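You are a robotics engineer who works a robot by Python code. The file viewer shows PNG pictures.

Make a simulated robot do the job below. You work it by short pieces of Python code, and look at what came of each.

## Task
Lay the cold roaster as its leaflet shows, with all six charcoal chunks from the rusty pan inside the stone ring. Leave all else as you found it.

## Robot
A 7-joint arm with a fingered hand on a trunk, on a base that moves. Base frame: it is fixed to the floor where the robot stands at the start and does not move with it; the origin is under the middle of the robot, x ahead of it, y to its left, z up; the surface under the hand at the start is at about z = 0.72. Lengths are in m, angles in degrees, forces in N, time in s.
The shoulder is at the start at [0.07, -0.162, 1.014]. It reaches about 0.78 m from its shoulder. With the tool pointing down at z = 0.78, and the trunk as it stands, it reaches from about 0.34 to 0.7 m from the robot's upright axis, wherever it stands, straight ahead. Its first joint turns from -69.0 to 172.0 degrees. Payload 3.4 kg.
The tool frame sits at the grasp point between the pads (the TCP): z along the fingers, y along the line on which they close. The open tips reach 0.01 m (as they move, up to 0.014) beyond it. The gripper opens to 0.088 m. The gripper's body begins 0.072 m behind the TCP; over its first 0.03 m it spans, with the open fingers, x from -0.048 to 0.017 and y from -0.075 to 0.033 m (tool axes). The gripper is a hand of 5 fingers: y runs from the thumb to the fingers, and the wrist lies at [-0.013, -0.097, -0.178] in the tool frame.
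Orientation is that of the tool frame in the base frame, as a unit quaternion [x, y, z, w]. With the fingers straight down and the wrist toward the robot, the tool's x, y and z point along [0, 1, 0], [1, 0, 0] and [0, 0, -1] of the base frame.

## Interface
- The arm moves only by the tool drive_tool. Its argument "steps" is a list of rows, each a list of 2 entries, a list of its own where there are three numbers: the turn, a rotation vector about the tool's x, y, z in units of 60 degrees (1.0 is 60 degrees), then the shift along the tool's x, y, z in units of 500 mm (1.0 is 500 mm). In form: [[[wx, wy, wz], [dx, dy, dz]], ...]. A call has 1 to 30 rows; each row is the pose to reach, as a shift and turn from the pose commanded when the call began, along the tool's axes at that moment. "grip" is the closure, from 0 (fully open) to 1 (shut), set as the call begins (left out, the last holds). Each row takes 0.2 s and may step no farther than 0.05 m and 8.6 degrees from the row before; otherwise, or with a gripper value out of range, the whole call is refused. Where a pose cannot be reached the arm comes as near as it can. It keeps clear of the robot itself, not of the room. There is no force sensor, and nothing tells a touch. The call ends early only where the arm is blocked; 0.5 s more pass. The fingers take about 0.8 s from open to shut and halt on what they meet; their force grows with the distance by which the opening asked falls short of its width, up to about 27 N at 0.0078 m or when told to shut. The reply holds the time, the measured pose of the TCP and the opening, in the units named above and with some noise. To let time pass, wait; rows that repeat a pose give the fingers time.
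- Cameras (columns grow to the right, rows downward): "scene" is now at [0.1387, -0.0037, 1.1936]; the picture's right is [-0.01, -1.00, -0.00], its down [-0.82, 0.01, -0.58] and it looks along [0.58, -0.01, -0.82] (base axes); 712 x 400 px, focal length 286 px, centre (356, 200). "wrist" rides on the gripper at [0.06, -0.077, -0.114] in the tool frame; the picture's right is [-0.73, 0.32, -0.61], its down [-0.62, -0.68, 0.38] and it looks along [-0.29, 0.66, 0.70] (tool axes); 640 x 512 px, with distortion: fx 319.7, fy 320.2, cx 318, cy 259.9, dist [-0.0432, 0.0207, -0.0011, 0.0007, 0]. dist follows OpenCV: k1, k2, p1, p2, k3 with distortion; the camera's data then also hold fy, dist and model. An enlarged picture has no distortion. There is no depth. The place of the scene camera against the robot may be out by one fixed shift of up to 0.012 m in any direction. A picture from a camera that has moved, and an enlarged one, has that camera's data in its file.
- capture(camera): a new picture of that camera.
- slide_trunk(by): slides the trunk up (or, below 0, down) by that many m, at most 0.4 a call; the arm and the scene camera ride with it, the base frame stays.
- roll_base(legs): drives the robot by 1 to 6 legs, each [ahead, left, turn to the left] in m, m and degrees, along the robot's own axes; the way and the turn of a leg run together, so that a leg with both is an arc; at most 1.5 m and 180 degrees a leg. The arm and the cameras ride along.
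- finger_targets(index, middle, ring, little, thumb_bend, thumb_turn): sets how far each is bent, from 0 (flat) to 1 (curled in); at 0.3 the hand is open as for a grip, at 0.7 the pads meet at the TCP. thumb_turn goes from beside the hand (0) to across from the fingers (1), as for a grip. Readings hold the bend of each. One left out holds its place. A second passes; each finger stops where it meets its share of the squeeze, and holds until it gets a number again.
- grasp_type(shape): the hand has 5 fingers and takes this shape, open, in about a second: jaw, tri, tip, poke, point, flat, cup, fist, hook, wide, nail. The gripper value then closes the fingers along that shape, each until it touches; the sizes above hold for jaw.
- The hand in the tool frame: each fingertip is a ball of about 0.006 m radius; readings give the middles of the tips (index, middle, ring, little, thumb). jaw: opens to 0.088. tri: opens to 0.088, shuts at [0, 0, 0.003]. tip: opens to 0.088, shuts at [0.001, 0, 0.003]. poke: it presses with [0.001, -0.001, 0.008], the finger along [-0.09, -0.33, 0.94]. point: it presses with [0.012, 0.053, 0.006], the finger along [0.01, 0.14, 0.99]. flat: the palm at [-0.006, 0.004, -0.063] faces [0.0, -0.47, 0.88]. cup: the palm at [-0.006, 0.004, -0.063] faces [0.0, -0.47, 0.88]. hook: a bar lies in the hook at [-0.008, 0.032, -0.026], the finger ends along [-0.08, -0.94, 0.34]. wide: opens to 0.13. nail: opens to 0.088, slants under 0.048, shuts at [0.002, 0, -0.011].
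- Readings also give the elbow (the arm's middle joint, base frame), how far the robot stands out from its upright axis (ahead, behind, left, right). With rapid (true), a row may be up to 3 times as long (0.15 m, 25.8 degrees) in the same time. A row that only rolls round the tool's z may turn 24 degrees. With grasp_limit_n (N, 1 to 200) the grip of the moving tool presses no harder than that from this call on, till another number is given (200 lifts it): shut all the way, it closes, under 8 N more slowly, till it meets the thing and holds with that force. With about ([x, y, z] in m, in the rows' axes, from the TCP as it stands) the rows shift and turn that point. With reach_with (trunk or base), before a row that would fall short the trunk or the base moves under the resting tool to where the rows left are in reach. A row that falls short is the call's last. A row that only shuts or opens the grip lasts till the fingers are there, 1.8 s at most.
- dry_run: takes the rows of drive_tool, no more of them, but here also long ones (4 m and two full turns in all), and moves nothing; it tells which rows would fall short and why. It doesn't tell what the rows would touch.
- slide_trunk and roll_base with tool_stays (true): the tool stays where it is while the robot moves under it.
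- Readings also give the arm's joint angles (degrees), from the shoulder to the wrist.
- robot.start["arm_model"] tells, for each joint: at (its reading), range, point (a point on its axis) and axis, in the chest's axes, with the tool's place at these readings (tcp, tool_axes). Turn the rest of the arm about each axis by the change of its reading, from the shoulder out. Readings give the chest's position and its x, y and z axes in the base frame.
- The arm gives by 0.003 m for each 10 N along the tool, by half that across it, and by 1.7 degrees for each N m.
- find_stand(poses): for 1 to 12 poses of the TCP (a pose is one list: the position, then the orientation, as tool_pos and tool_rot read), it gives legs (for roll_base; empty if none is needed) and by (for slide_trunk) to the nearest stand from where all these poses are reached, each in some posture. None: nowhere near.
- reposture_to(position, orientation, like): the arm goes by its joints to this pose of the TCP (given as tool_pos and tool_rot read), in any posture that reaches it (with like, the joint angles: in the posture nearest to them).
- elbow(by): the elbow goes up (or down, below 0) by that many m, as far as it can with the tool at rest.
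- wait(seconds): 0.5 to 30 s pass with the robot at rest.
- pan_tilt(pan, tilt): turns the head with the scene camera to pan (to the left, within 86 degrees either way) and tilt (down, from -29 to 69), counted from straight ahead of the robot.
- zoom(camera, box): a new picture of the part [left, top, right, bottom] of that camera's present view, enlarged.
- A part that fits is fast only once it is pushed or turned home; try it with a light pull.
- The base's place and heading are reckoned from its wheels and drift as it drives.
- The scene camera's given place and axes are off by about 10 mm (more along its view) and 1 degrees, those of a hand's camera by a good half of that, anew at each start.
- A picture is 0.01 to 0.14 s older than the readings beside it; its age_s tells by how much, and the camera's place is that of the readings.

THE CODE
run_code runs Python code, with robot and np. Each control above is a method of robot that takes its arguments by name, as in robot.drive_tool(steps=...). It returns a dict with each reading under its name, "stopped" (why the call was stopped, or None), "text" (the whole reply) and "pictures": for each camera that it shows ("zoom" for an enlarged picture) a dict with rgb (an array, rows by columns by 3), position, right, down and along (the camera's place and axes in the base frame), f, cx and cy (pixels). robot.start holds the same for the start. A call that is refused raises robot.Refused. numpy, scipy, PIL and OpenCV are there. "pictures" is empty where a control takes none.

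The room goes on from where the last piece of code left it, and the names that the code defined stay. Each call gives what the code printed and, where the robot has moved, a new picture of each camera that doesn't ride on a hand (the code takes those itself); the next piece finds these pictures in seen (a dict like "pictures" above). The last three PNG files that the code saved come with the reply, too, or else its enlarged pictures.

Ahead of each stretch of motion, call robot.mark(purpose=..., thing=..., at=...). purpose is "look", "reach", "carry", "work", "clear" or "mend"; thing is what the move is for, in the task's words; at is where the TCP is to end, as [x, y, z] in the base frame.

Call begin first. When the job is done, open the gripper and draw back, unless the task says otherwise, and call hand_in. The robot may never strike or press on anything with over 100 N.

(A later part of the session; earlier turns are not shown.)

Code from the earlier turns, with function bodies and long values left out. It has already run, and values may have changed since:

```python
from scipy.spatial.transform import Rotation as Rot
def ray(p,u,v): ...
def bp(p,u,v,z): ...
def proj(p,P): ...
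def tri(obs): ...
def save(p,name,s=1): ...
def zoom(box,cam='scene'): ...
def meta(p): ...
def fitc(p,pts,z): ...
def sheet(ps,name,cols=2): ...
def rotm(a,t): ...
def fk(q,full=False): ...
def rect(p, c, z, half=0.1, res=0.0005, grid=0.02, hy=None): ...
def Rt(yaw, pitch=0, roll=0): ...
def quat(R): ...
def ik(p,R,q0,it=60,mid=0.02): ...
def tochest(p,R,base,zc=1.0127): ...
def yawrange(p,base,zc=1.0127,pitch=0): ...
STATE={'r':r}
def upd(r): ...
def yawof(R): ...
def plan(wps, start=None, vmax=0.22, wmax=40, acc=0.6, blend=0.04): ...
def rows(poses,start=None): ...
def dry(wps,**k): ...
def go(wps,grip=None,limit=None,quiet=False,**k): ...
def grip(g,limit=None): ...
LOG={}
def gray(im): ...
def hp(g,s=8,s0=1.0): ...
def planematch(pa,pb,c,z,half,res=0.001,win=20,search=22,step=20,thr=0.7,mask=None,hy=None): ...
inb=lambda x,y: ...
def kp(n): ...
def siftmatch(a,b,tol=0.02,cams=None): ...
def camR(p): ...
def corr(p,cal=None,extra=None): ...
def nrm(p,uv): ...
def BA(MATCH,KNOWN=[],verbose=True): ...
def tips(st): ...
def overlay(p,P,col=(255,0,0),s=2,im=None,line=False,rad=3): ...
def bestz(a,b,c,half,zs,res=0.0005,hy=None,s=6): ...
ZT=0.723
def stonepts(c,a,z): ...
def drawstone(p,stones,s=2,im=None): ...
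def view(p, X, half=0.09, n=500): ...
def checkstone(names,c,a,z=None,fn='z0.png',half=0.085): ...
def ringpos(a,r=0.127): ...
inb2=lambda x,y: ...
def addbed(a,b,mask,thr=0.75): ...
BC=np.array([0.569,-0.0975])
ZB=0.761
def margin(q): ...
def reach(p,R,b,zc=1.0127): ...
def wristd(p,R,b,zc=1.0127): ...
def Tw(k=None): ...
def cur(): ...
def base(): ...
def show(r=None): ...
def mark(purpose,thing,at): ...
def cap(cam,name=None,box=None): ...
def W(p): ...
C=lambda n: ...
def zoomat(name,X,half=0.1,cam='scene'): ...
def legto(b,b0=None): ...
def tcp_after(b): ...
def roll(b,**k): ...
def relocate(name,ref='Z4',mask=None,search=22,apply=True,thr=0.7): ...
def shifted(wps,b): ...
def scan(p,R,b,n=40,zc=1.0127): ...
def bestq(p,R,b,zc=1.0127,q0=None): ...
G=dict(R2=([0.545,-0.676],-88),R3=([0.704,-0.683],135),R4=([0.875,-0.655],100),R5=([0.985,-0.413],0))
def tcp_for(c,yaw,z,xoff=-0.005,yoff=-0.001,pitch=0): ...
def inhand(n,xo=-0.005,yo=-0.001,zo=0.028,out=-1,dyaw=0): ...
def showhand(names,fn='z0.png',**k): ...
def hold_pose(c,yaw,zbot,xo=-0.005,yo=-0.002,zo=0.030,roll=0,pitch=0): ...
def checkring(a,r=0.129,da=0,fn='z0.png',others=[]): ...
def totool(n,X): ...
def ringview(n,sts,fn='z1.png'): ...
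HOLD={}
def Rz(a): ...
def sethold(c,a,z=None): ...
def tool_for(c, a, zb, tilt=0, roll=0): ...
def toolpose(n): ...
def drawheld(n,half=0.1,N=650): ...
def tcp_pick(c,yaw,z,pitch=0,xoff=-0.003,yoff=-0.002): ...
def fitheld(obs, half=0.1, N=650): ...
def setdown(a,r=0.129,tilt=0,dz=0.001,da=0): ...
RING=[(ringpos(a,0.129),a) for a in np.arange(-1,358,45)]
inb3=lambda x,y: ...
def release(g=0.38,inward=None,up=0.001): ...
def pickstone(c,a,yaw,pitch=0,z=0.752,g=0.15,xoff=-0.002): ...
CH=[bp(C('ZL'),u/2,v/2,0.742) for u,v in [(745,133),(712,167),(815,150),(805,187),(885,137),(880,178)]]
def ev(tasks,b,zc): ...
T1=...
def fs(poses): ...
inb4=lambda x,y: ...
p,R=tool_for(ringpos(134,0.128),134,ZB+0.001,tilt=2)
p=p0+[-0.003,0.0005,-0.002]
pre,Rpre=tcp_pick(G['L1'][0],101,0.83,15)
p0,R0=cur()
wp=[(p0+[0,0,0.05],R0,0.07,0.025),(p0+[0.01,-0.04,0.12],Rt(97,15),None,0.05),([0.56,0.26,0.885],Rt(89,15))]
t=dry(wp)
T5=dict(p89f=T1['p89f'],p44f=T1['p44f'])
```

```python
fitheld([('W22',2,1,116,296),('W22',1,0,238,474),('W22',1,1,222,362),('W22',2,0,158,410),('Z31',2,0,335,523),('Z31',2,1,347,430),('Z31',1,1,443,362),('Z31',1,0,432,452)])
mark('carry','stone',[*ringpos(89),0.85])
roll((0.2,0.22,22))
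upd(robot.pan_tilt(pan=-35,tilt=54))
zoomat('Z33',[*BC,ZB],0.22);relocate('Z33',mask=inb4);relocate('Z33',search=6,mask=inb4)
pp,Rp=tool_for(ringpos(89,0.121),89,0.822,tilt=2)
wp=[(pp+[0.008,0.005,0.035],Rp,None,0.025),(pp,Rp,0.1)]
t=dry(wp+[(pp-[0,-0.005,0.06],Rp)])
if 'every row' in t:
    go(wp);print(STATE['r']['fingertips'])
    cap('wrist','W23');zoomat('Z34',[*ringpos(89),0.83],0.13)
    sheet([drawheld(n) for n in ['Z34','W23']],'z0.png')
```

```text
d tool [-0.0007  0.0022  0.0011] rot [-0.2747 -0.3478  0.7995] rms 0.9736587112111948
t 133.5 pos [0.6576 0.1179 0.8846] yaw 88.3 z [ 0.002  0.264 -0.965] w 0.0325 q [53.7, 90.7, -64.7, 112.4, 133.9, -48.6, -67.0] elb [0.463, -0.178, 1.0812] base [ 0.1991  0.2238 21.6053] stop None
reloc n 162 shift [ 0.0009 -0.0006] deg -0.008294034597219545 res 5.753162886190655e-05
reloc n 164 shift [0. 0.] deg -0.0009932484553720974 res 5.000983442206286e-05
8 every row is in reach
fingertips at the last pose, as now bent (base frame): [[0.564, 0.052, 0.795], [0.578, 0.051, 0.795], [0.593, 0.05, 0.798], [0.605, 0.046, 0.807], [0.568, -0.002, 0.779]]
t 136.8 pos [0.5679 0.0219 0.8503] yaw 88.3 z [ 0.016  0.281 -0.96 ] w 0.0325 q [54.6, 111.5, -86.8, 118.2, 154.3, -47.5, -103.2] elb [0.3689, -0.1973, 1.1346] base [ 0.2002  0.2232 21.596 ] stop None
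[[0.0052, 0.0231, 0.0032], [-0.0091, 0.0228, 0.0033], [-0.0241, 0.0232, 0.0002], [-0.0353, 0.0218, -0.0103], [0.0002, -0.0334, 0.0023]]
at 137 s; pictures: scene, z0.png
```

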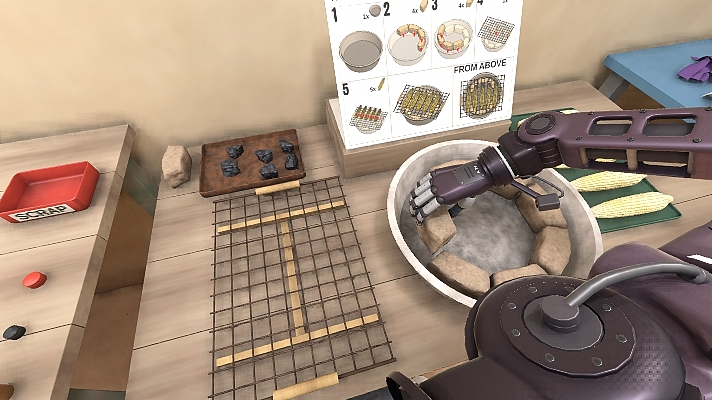

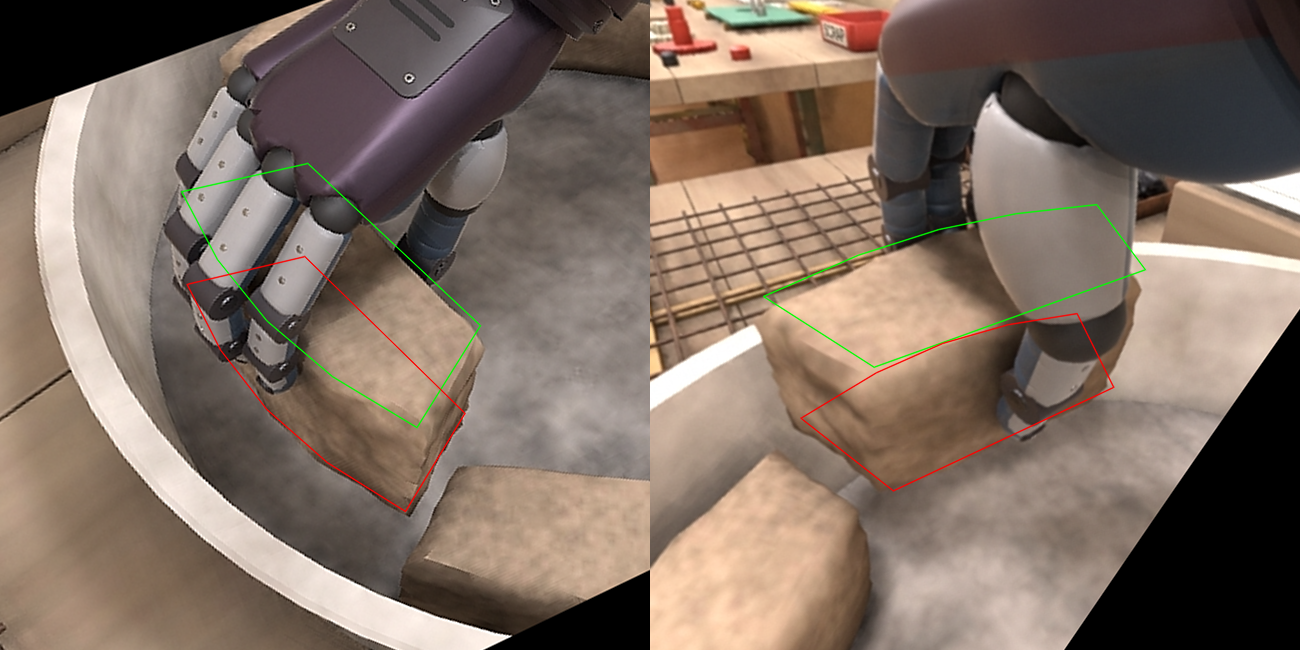

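```python
HOLD['t']=HOLD['t']+[0.0015,0,0.0012]
setdown(89,0.1275,tilt=3,dz=0.0015)
checkring(89)
```

```text
t 138.4 pos [0.5676 0.0282 0.7958] yaw 88.8 z [ 0.011  0.293 -0.956] w 0.0327 q [55.4, 104.5, -96.7, 113.7, 157.7, -42.5, -113.1] elb [0.3992, -0.2019, 1.1077] base [ 0.2002  0.2232 21.596 ] stop None
aim [0.5689 0.0277 0.793 ] [[0.0052, 0.0231, 0.0032], [-0.0091, 0.0228, 0.0033], [-0.0241, 0.0232, 0.0002], [-0.0343, 0.0222, -0.0091], [0.0003, -0.0321, 0.0028]]
at 138 s; pictures: scene, z0.png
```

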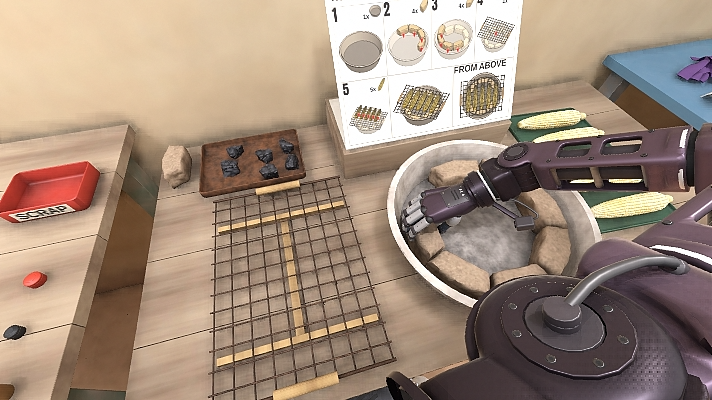

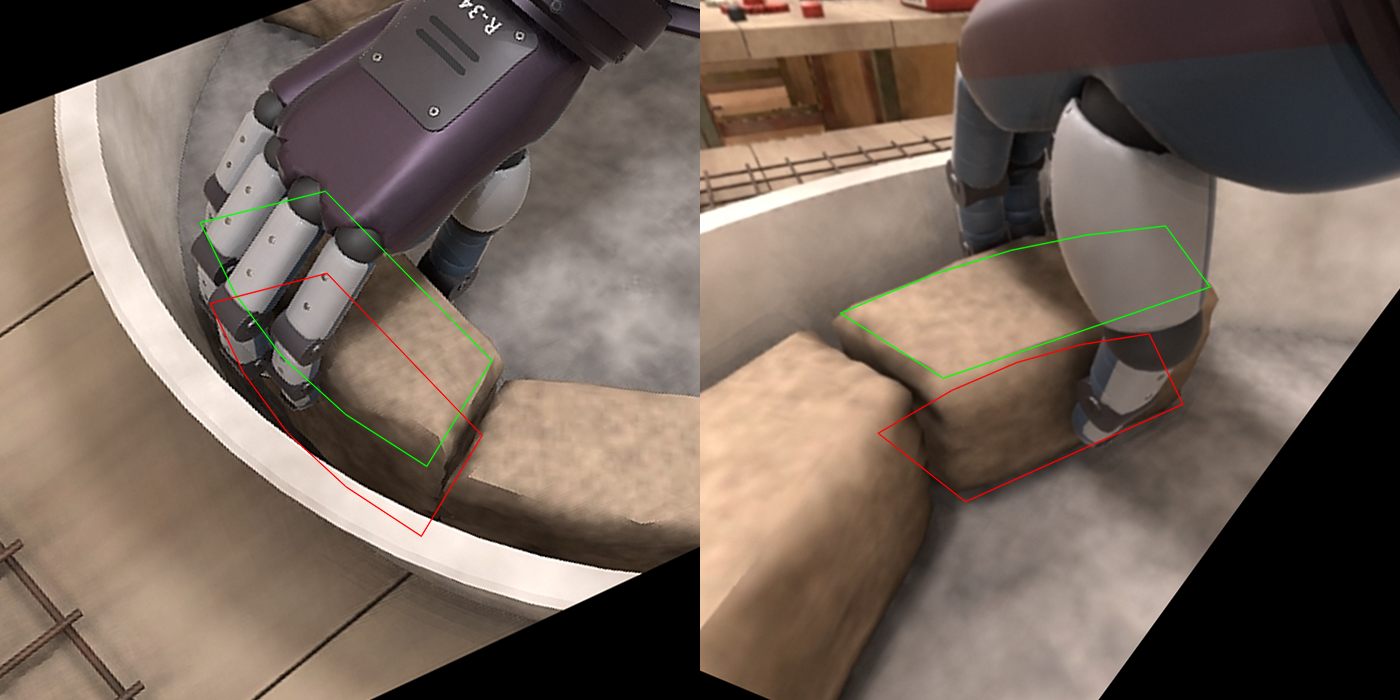

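```python
cap('scene','S35');zoomat('Z35',[0.9,0.42,0.74],0.18)
mark('clear','stone',[0.6,0.06,0.9])
release(inward=0.002,up=0.0)
p0,R0=cur()
wp=[(p0+[0,-0.001,0.055],R0,0.09,0.02),([0.60,0.06,0.91],Rt(85,15),None,0.04),([0.70,0.2,0.94],Rt(72,15,-12))]
t=dry(wp)
SE=(0.27,0.205,42)
if 'every row' in t:
    mark('reach','stone',[0.75,0.35,0.88])
    go(wp);print(tcp_after(SE),legto(SE))
    zoomat('Z36',[*BC,ZB],0.22);ringview('Z36',RING)
save(LOG['Z35'],'z0.png',2)
```

```text
t 139.5 pos [0.5684 0.0271 0.7943] yaw 88.8 z [ 0.011  0.295 -0.956] w 0.0579 q [55.5, 104.4, -97.1, 113.2, 158.1, -42.8, -113.8] elb [0.4013, -0.1984, 1.1096] base [ 0.2002  0.2232 21.596 ] stop None
10 every row is in reach
fingertips at the last pose, as now bent (base frame): [[0.709, 0.233, 0.944], [0.721, 0.227, 0.947], [0.733, 0.222, 0.953], [0.743, 0.217, 0.965], [0.692, 0.167, 0.927]]
t 142.8 pos [0.6988 0.2006 0.9404] yaw 68.9 z [ 0.275  0.179 -0.945] w 0.0552 q [47.9, 77.9, -42.3, 127.0, 79.6, -46.9, -5.1] elb [0.5039, -0.1472, 1.043] base [ 0.2002  0.2232 21.596 ] stop None
[0.7452 0.3577 0.9404] [0.05002877821018146, -0.05250930321428416, 20.40396839602929]
at 143 s; pictures: scene, z1.png, z0.png
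```

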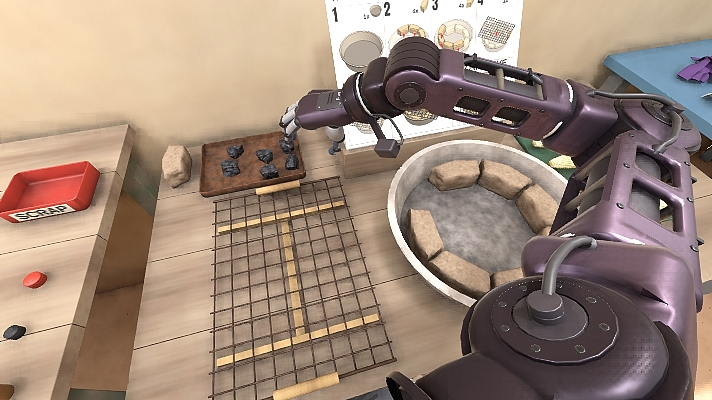

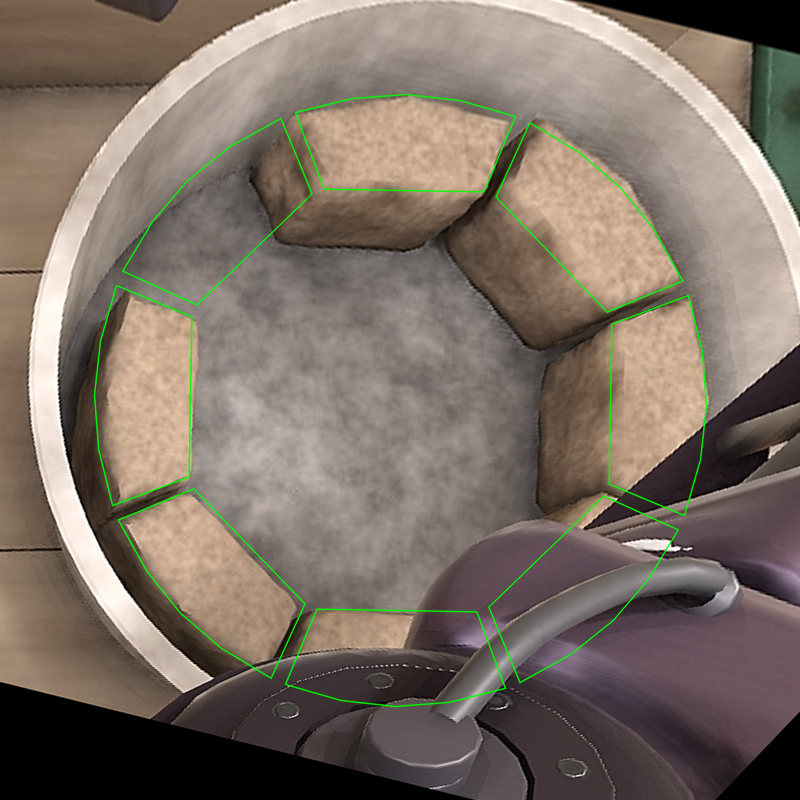

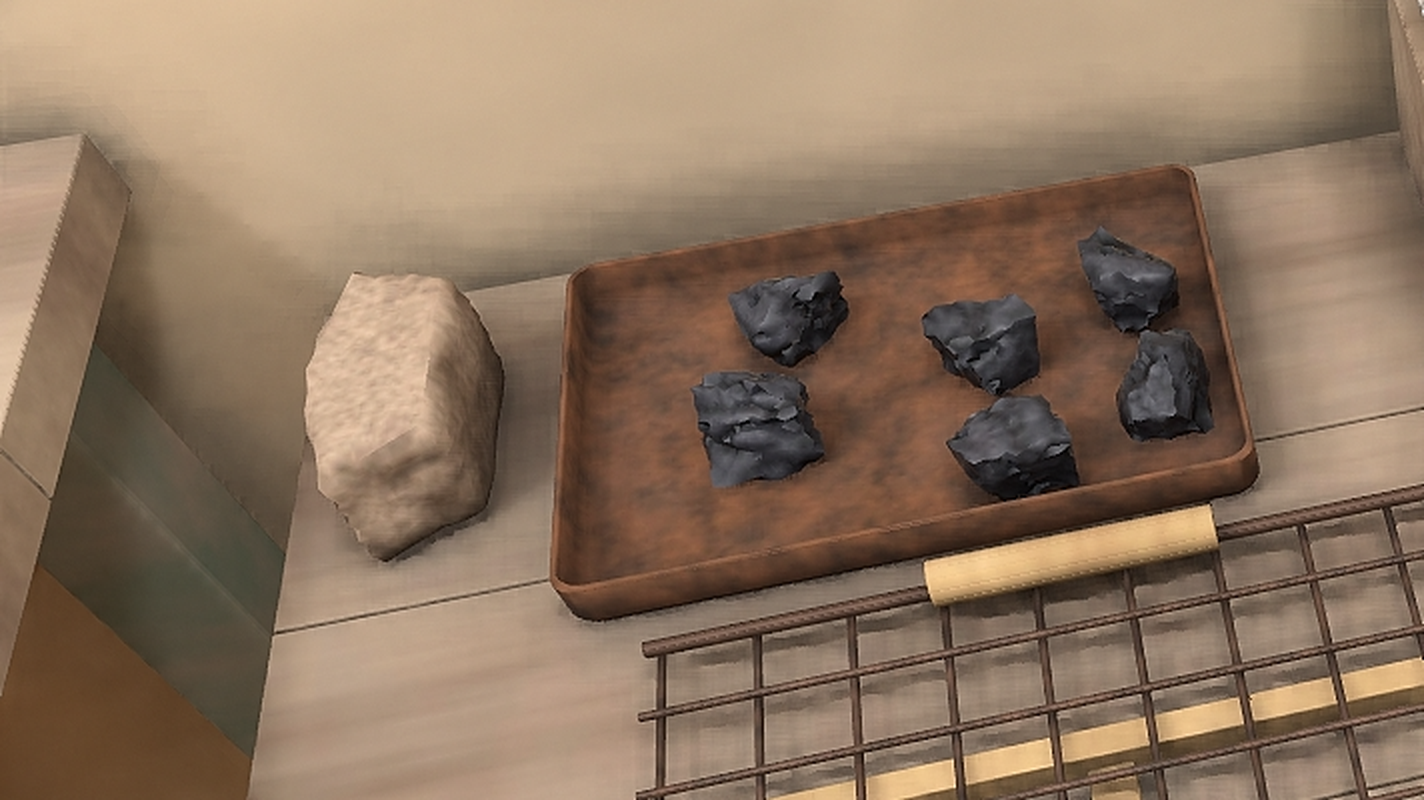

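```python
def Rt2(yaw,pitch=0,roll=0): return Rt(yaw)@Rot.from_euler('y',roll,degrees=True).as_matrix()@Rot.from_euler('x',-pitch,degrees=True).as_matrix()
print('pan NL',tri([(C('Z35'),556/2,580/2),(C('ZL'),606/2,209/2)]))
print('pan FL',tri([(C('Z35'),573/2,272/2),(C('ZL'),668/2,106/2)]))
print('pan FR',tri([(C('Z35'),1188/2,168/2),(C('ZL'),928/2,103/2)]))
print('grate FL',tri([(C('Z35'),645/2,650/2),(C('ZL'),626/2,234/2)]))
mark('reach','stone',tcp_after(SE)-[0,0,0.06])
roll(SE)
upd(robot.slide_trunk(by=-0.06));show()
upd(robot.pan_tilt(pan=-25,tilt=42))
cap('scene','S37');zoomat('Z37',[0.9,0.45,0.74],0.16);cap('wrist','W24')
sheet([drawstone(view(C(n),[*G['L3'][0],0.748],0.1,600),[(*G['L3'],ZT)],1) for n in ['Z35','Z37','W24']],'z0.png',3)
```

```text
pan NL (array([0.828 , 0.4738, 0.7358]), [array([-0.2,  0.3]), array([ 0.1, -0.1])])
pan FL (array([0.9768, 0.472 , 0.7463]), [array([-0. ,  0.1]), array([ 0., -0.])])
pan FR (array([0.9847, 0.2285, 0.7432]), [array([ 0.2, -0.4]), array([-0.1,  0.1])])
grate FL (array([0.7863, 0.4396, 0.7402]), [array([ 0.8, -1.1]), array([-0.5,  0.4])])
t 144.4 pos [0.7465 0.3551 0.9408] yaw 89.1 z [ 0.195  0.264 -0.945] w 0.0552 q [47.9, 77.8, -42.3, 127.0, 79.5, -47.0, -5.0] elb [0.6863, -0.0381, 1.0419] base [ 0.2709  0.2018 41.696 ] stop None
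t 145.8 pos [0.7457 0.3555 0.8827] yaw 89.0 z [ 0.196  0.263 -0.945] w 0.0552 q [46.6, 77.6, -41.1, 127.1, 79.1, -47.1, -5.0] elb [0.686, -0.0357, 0.9813] base [ 0.2709  0.2018 41.696 ] stop None
at 147 s; pictures: scene, z0.png
```

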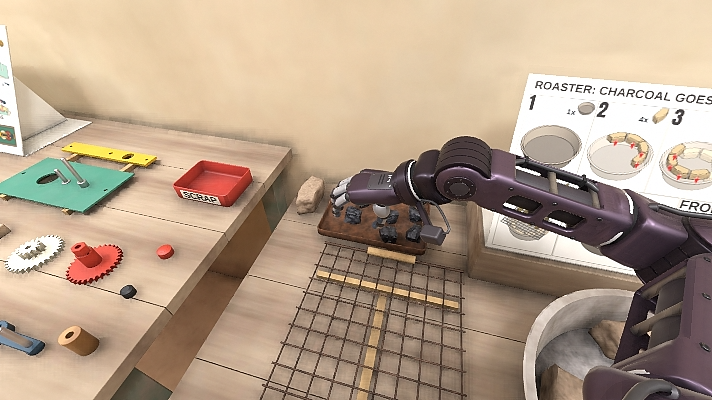

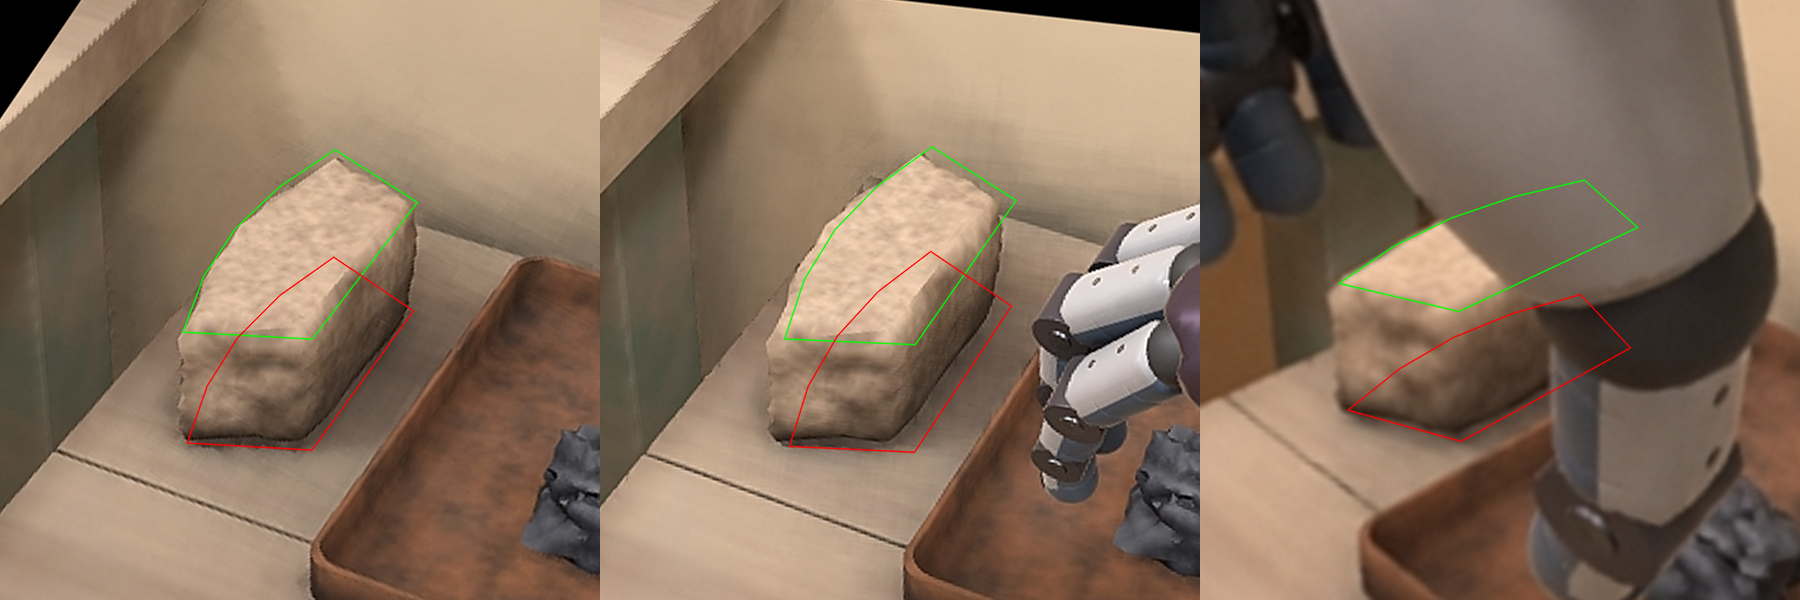

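```python
G['L3']=([0.917,0.533],92)
Rk=Rt2(92,15,-15);pk=tcp_pick(G['L3'][0],92,0.751,xoff=-0.002)[0]
pre=pk+[-0.01,0,0.065]
t=dry([(pre+[-0.03,-0.03,0.03],Rk),(pre,Rk),(pk,Rk)])
if 'every row' in t:
    mark('reach','stone',pre)
    go([(pre+[-0.03,-0.03,0.03],Rk,None,0.03),(pre,Rk)],grip=0.24)
    cap('wrist','W25');zoomat('Z38',[*G['L3'][0],0.77],0.12)
    sheet([drawstone(view(C(n),[*G['L3'][0],0.748],0.1,600),[(*G['L3'],ZT)],1) for n in ['Z38','W25']],'z0.png')
```

```text
9 every row is in reach
fingertips at the last pose, as now bent (base frame): [[0.911, 0.569, 0.754], [0.924, 0.569, 0.758], [0.937, 0.569, 0.765], [0.947, 0.568, 0.778], [0.922, 0.503, 0.74]]
t 149.0 pos [0.907  0.5351 0.8149] yaw 92.0 z [ 0.238  0.268 -0.933] w 0.0668 q [65.3, 31.4, -46.9, 56.0, 81.5, -52.9, -50.8] elb [0.7182, 0.1979, 0.9283] base [ 0.2709  0.2018 41.696 ] stop None
at 149 s; pictures: scene, z0.png
```

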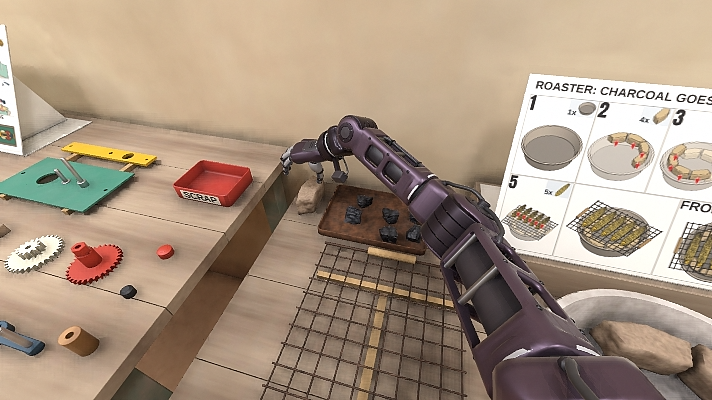

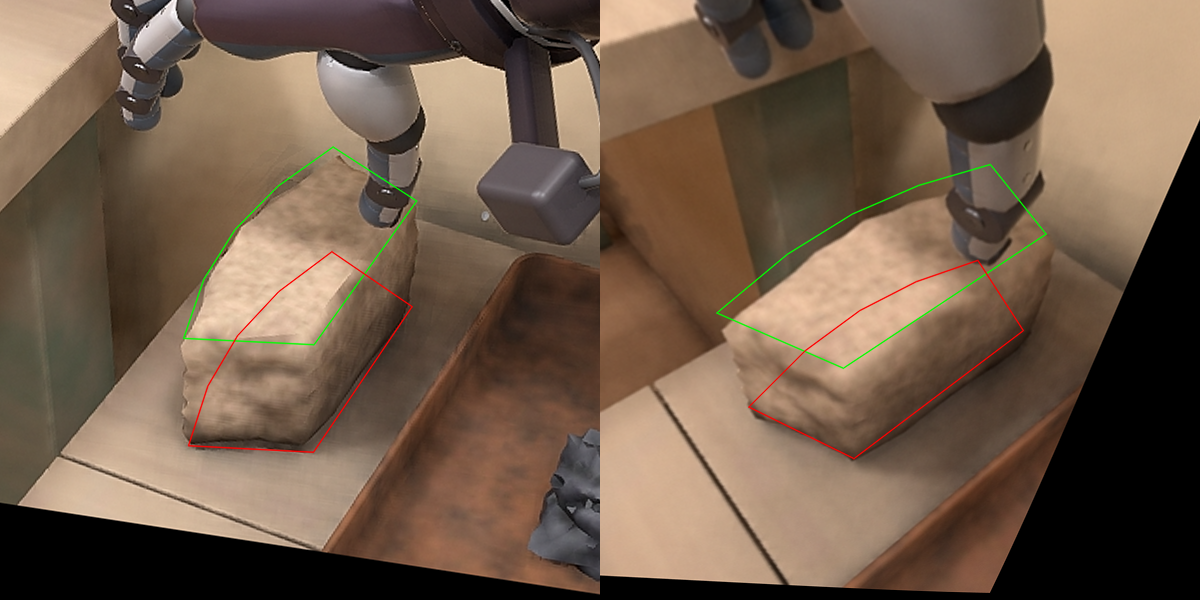

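```python
c8=[0.918,0.5305]
pk=tcp_pick(c8,92,0.748,xoff=0.0)[0]
mark('reach','stone',pk)
go([(pk+[-0.001,0,0.035],Rk,0.08,0.02),(pk,Rk,0.06)])
grip(1.0);sethold(c8,92)
cap('wrist','W26')
p0,R0=cur()
mark('carry','stone',[*ringpos(44),0.85])
go([(p0+[0,-0.002,0.045],R0,0.06,0.02),(p0+[-0.03,-0.03,0.085],R0,0.12)]);print(STATE['r']['fingertips'])
cap('wrist','W27');zoomat('Z39',cur()[0],0.13)
sheet([drawheld(n) for n in ['W26','W27','Z39']],'z0.png',3)
```

```text
t 150.8 pos [0.9161 0.5328 0.746 ] yaw 92.0 z [ 0.238  0.268 -0.933] w 0.0668 q [60.6, 27.2, -43.8, 45.0, 85.1, -48.4, -64.4] elb [0.7054, 0.2134, 0.9046] base [ 0.2709  0.2018 41.696 ] stop None
t 153.1 pos [0.9162 0.5316 0.7473] yaw 92.0 z [ 0.241  0.262 -0.934] w 0.0354 q [61.0, 27.1, -44.0, 44.7, 84.9, -48.6, -64.3] elb [0.7055, 0.2115, 0.9058] base [ 0.2709  0.2018 41.696 ] stop None
[[0.0045, 0.0203, 0.0025], [-0.0089, 0.0214, 0.0035], [-0.0229, 0.0215, -0.0003], [-0.0358, 0.0184, -0.0116], [0.0009, -0.0347, 0.0023]] [0.57, 0.57, 0.57, 0.6, 0.53, 0.99]
hold [ 0.0045 -0.0072  0.0229]
t 154.8 pos [0.8872 0.5017 0.8318] yaw 92.0 z [ 0.246  0.269 -0.931] w 0.0325 q [62.4, 40.8, -48.1, 73.0, 80.2, -53.4, -40.4] elb [0.7262, 0.1496, 0.9271] base [ 0.2709  0.2018 41.696 ] stop None
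[[0.0062, 0.0203, 0.0043], [-0.0089, 0.0214, 0.0035], [-0.0229, 0.0215, -0.0003], [-0.0344, 0.0184, -0.0111], [0.0017, -0.0347, 0.0031]]
at 155 s; pictures: scene, z0.png
```

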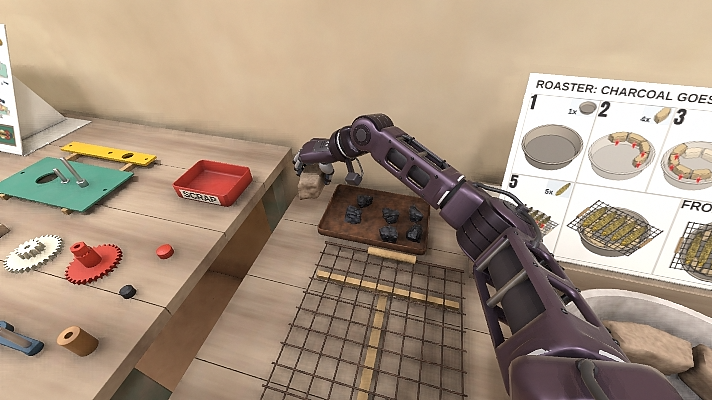

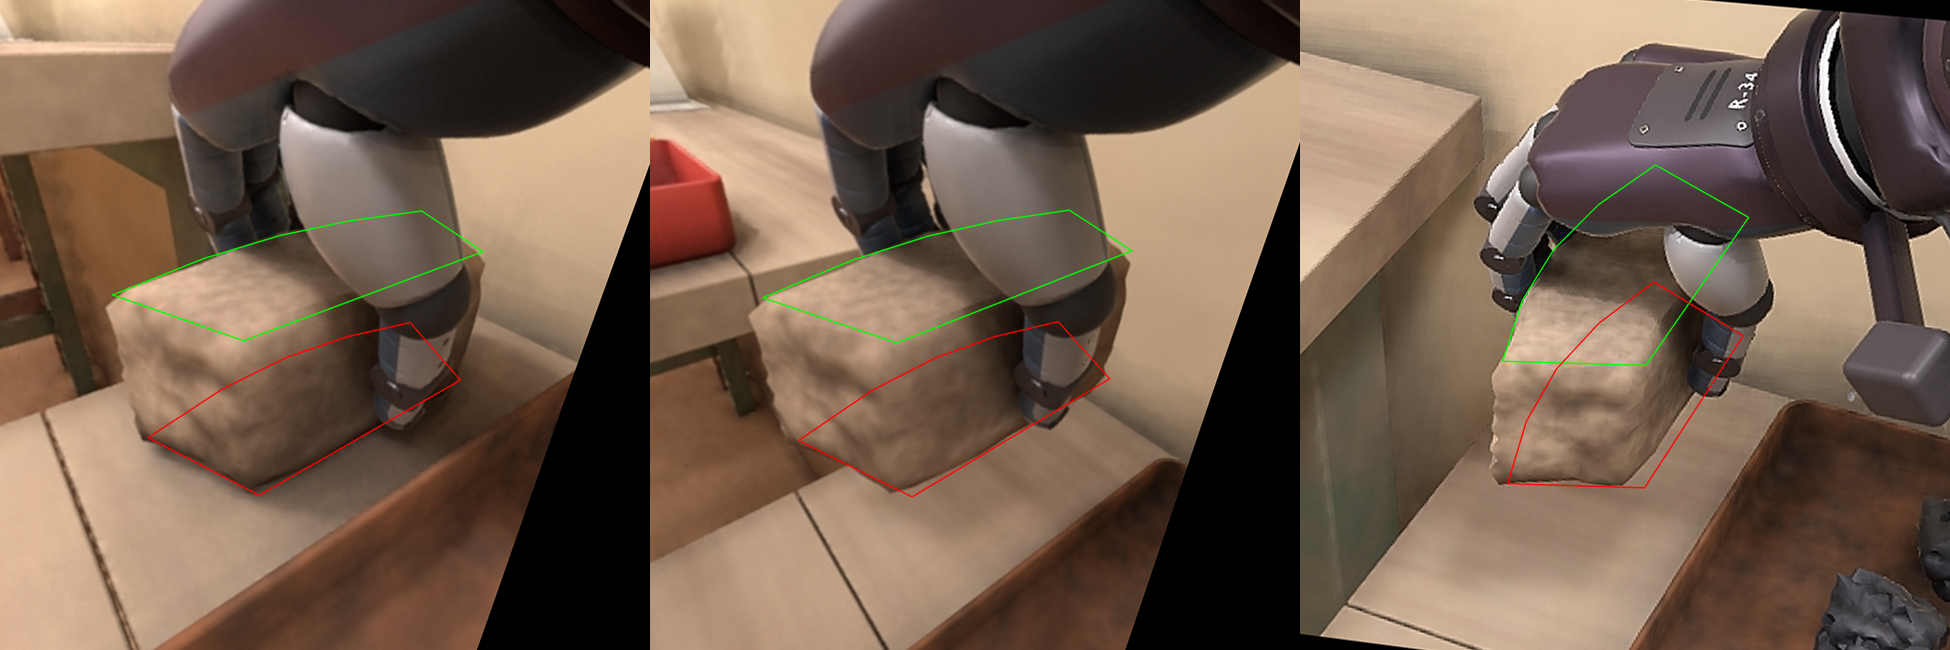

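```python
fitheld([('W27',2,1,100,314),('W27',2,0,130,441),('W27',1,0,243,492),('W27',0,1,479,260),('Z39',2,0,195,484),('Z39',2,1,196,372),('Z39',1,0,325,484)])
pl,Rl=tool_for(ringpos(44),44,ZB,tilt=3);print(pl,Rl[:,2],yawof(Rl))
T6=dict(p44=(pl,Rl),ch0=([*CH[0][:2],0.74],Rt(50,10)),ch0b=([*CH[0][:2],0.74],Rt(90,10)),ch0c=([*CH[0][:2],0.74],Rt(10,10)),mid=([*BC,0.78],Rt(70,0)),mid2=([*BC,0.78],Rt(30,0)))
for b in [(0.25,0.18,22),(0.23,0.2,25),(0.26,0.21,22),(0.24,0.22,28)]:
    print(b,round(np.hypot(b[0]-0.386,b[1]-0.486),3),ev(T6,b,1.083))
```

```text
d tool [ 0.0029  0.0017 -0.0005] rot [-0.8667 -1.729  -1.1375] rms 0.9661265778961616
[ 0.6609 -0.0111  0.7851] [ 0.3612  0.0281 -0.9321] 44.82902491949818
(0.25, 0.18, 22) 0.335 {'p44': (9, -99, 0.28), 'ch0': (21, 42, 0.57), 'ch0b': (-99, -99, 0.64), 'ch0c': (27, 30, 0.56), 'mid': (22, 14, 0.33), 'mid2': (9, 2, 0.28)}
(0.23, 0.2, 25) 0.326 {'p44': (15, 5, 0.3), 'ch0': (16, 44, 0.57), 'ch0b': (-99, -99, 0.64), 'ch0c': (34, 31, 0.56), 'mid': (23, 13, 0.36), 'mid2': (15, 3, 0.3)}
(0.26, 0.21, 22) 0.303 {'p44': (12, 2, 0.29), 'ch0': (42, 47, 0.55), 'ch0b': (-99, -99, 0.62), 'ch0c': (34, 28, 0.54), 'mid': (23, 11, 0.35), 'mid2': (13, 1, 0.3)}
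(0.24, 0.22, 28) 0.303 {'p44': (16, 7, 0.31), 'ch0': (42, 48, 0.55), 'ch0b': (-99, -99, 0.62), 'ch0c': (35, 29, 0.53), 'mid': (18, 7, 0.37), 'mid2': (12, -99, 0.32)}
at 155 s; pictures: none, as the robot has not moved
```

```python
SHH=(0.24,0.215,27)
p0,R0=cur()
mark('carry','stone',[*ringpos(44),0.85])
go([([0.74,0.37,0.85],Rz(-15)@R0)])
upd(robot.slide_trunk(by=0.07))
print(tcp_after(SHH))
roll(SHH)
upd(robot.pan_tilt(pan=-38,tilt=54))
zoomat('Z40',[*BC,ZB],0.22);relocate('Z40',mask=inb4);relocate('Z40',search=6,mask=inb4)
ringview('Z40',RING)
pp,Rp=tool_for(ringpos(44,0.123),44,0.822,tilt=2)
wp=[(pp+[0.0,0.025,0.04],Rp,None,0.025),(pp,Rp,0.1)]
t=dry(wp+[(pp-[-0.004,-0.004,0.06],Rp)])
if 'every row' in t:
    go(wp);print(STATE['r']['fingertips'])
    cap('wrist','W28');zoomat('Z41',[*ringpos(44),0.83],0.13)
    sheet([drawheld(n) for n in ['Z41','W28']],'z0.png')
```

```text
t 156.5 pos [0.7385 0.3702 0.8518] yaw 77.0 z [ 0.303  0.196 -0.932] w 0.0323 q [41.9, 70.8, -41.5, 134.9, 49.6, -57.3, 20.7] elb [0.6913, -0.0142, 0.9496] base [ 0.2709  0.2018 41.696 ] stop None
[0.7351 0.259  0.921 ]
t 159.8 pos [0.7346 0.2583 0.9207] yaw 62.4 z [ 0.342  0.112 -0.933] w 0.0315 q [43.4, 71.3, -43.4, 134.9, 49.5, -56.6, 21.2] elb [0.5924, -0.103, 1.0266] base [ 0.2394  0.2177 27.096 ] stop None
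reloc n 60 shift [-0.001  -0.0023] deg -0.23732553493001032 res 9.775872423861687e-05
reloc n 64 shift [ 0.     -0.0001] deg 0.04653597771327757 res 9.002397483459657e-05
12 every row is in reach
fingertips at the last pose, as now bent (base frame): [[0.676, 0.012, 0.788], [0.684, 0.003, 0.791], [0.694, -0.007, 0.798], [0.697, -0.018, 0.81], [0.643, -0.032, 0.776]]
t 164.0 pos [ 0.6578 -0.0124  0.8476] yaw 45.4 z [ 0.351  0.017 -0.936] w 0.0317 q [65.4, 125.7, -106.4, 134.1, -0.3, -3.5, 58.2] elb [0.3669, -0.1977, 1.1541] base [ 0.2393  0.2165 26.9052] stop None
[[0.0046, 0.0209, 0.0028], [-0.0099, 0.0201, 0.0031], [-0.0228, 0.0198, 0.0003], [-0.0358, 0.0181, -0.0108], [0.0001, -0.0344, 0.0019]]
at 164 s; pictures: scene, z1.png, z0.png
```

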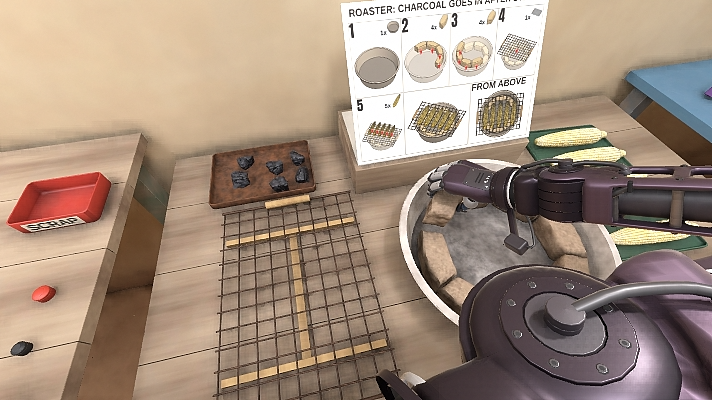

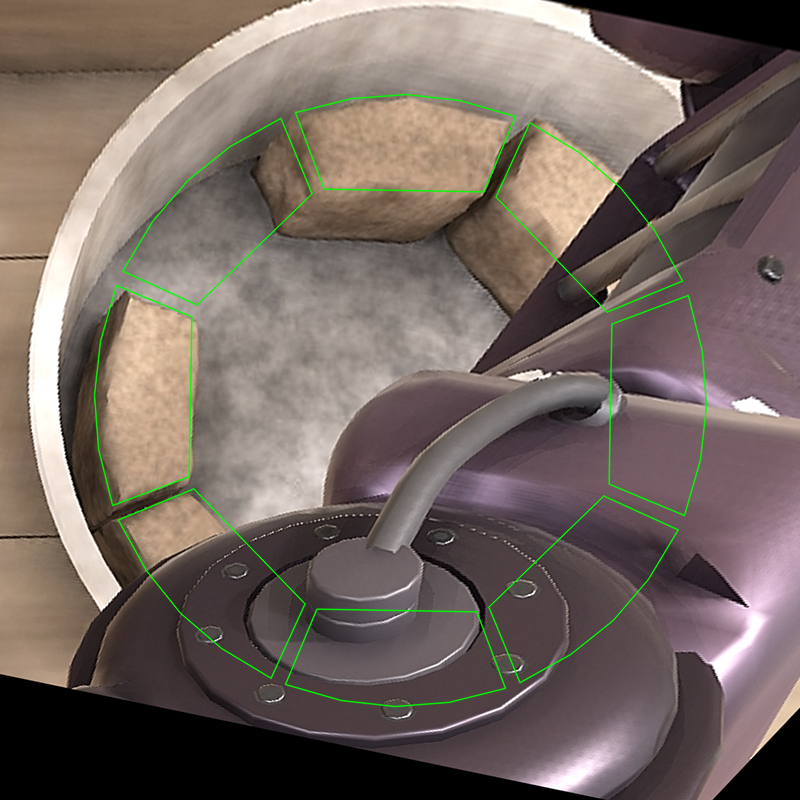

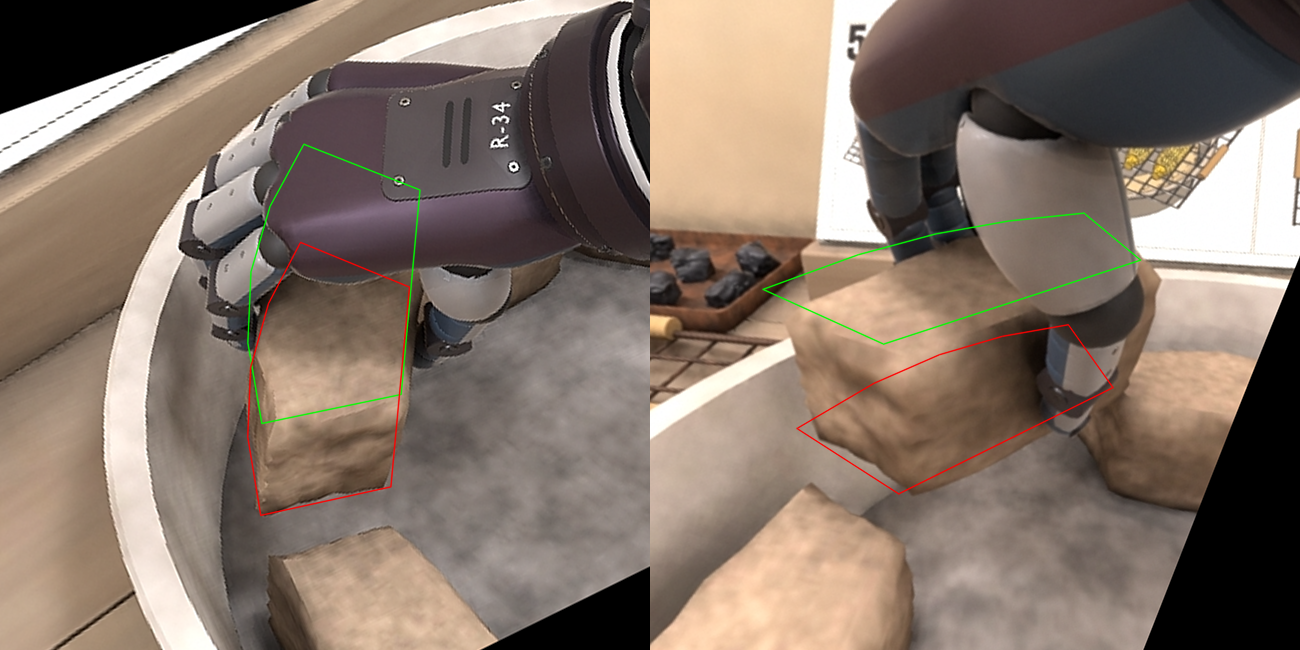

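```python
fitheld([('W28',2,1,133,314),('W28',2,0,168,440),('W28',1,0,262,495),('W28',0,1,505,277),('Z41',2,0,262,513),('Z41',2,1,268,427),('Z41',1,0,388,485),('Z41',1,1,404,408)])
sheet([drawheld(n) for n in ['Z41','W28']],'z1.png')
sheet([drawstone(view(C(n),[*ringpos(44),0.8],0.14,800),[(*RING[0],ZB),(*RING[2],ZB)],1) for n in ['Z41','W28']],'z0.png')
p,R=tool_for(ringpos(44.3,0.128),44.3,ZB+0.001,tilt=2);print(p,yawof(R),R[:,2]);t=dry([(p,R)])
```

```text
d tool [-0.0033 -0.0031  0.0049] rot [-2.15   -0.7433 -1.6036] rms 0.7880915372515143
[ 0.6604 -0.0057  0.7908] 47.213871765891135 [ 0.3157  0.0445 -0.9478]
3 every row is in reach
fingertips at the last pose, as now bent (base frame): [[0.674, 0.015, 0.791], [0.684, 0.005, 0.794], [0.692, -0.004, 0.8], [0.697, -0.015, 0.812], [0.642, -0.03, 0.78]]
at 164 s; pictures: scene, z1.png, z0.png
```

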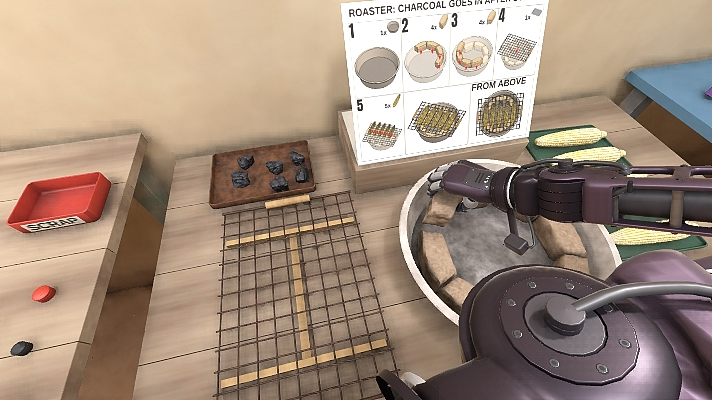

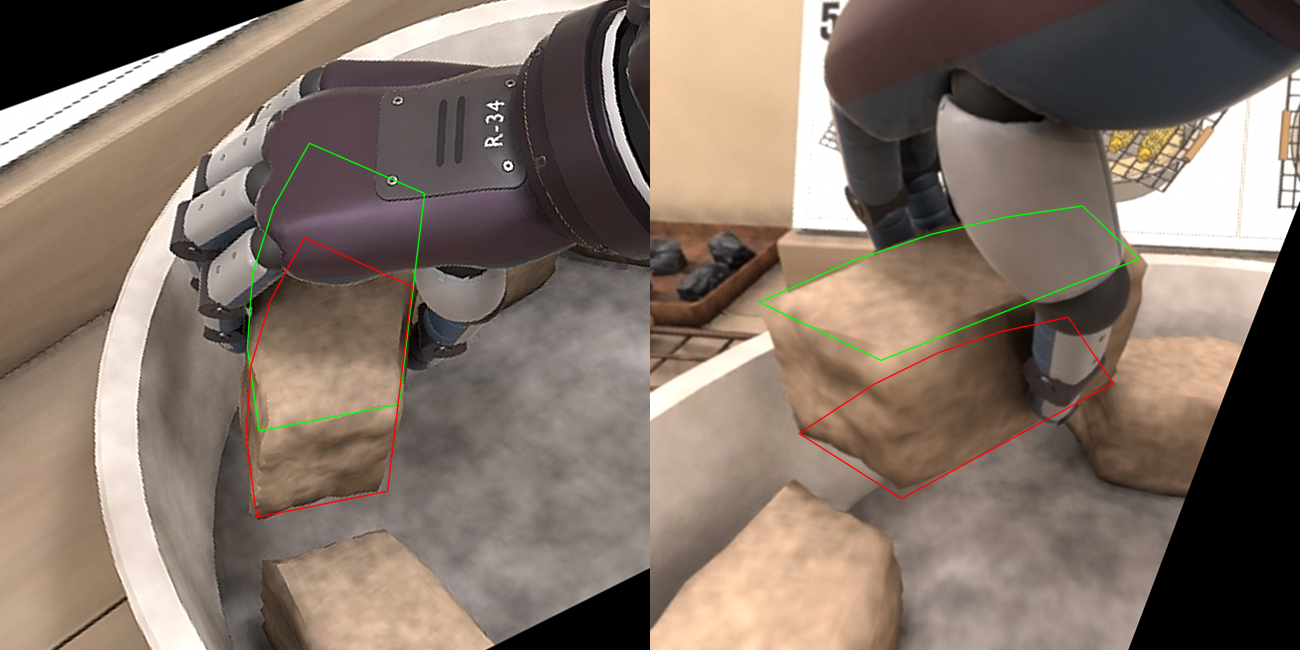

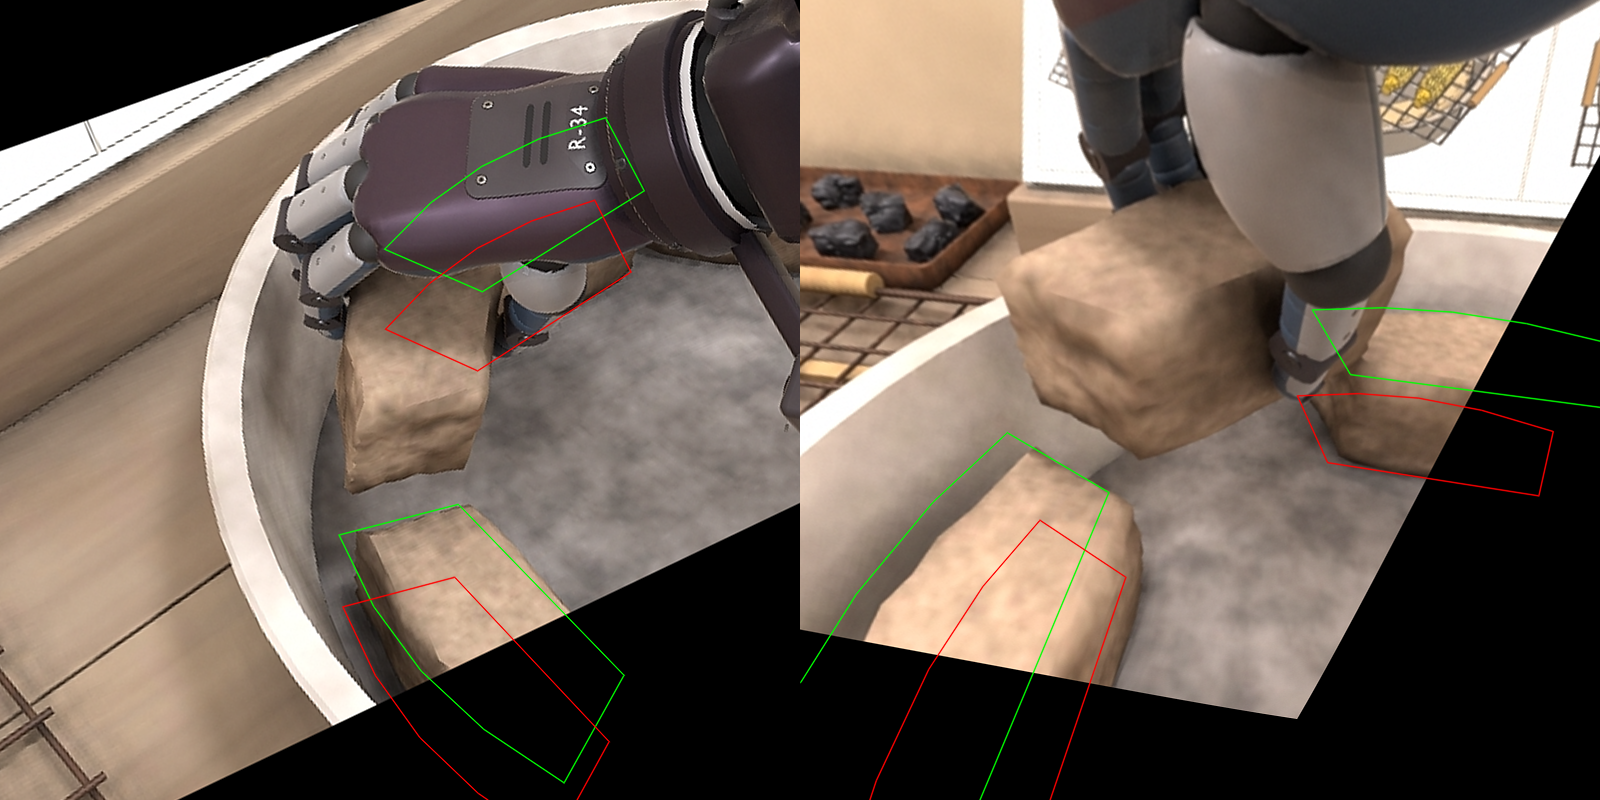

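```python
a=44.3
p1,R1=tool_for(ringpos(a,0.127),a,0.815,tilt=2);p2,R2=tool_for(ringpos(a,0.1275),a,ZB+0.001,tilt=2)
mark('carry','stone',p2)
go([(p1,R1,0.035,0.003),(p2,R2,0.04)]);print('aim',p2,STATE['r']['fingertips'])
checkring(44)
```

```text
t 166.2 pos [ 0.6609 -0.0077  0.7905] yaw 47.0 z [ 0.318  0.048 -0.947] w 0.0317 q [78.9, 119.8, -123.2, 127.0, -3.4, -2.6, 55.4] elb [0.3822, -0.2015, 1.1048] base [ 0.2394  0.2165 26.9052] stop None
aim [ 0.66   -0.0061  0.7908] [[0.0049, 0.0193, 0.0033], [-0.0091, 0.0206, 0.0028], [-0.0228, 0.0198, 0.0003], [-0.0359, 0.018, -0.0109], [0.0001, -0.0344, 0.0019]]
at 166 s; pictures: scene, z0.png
```

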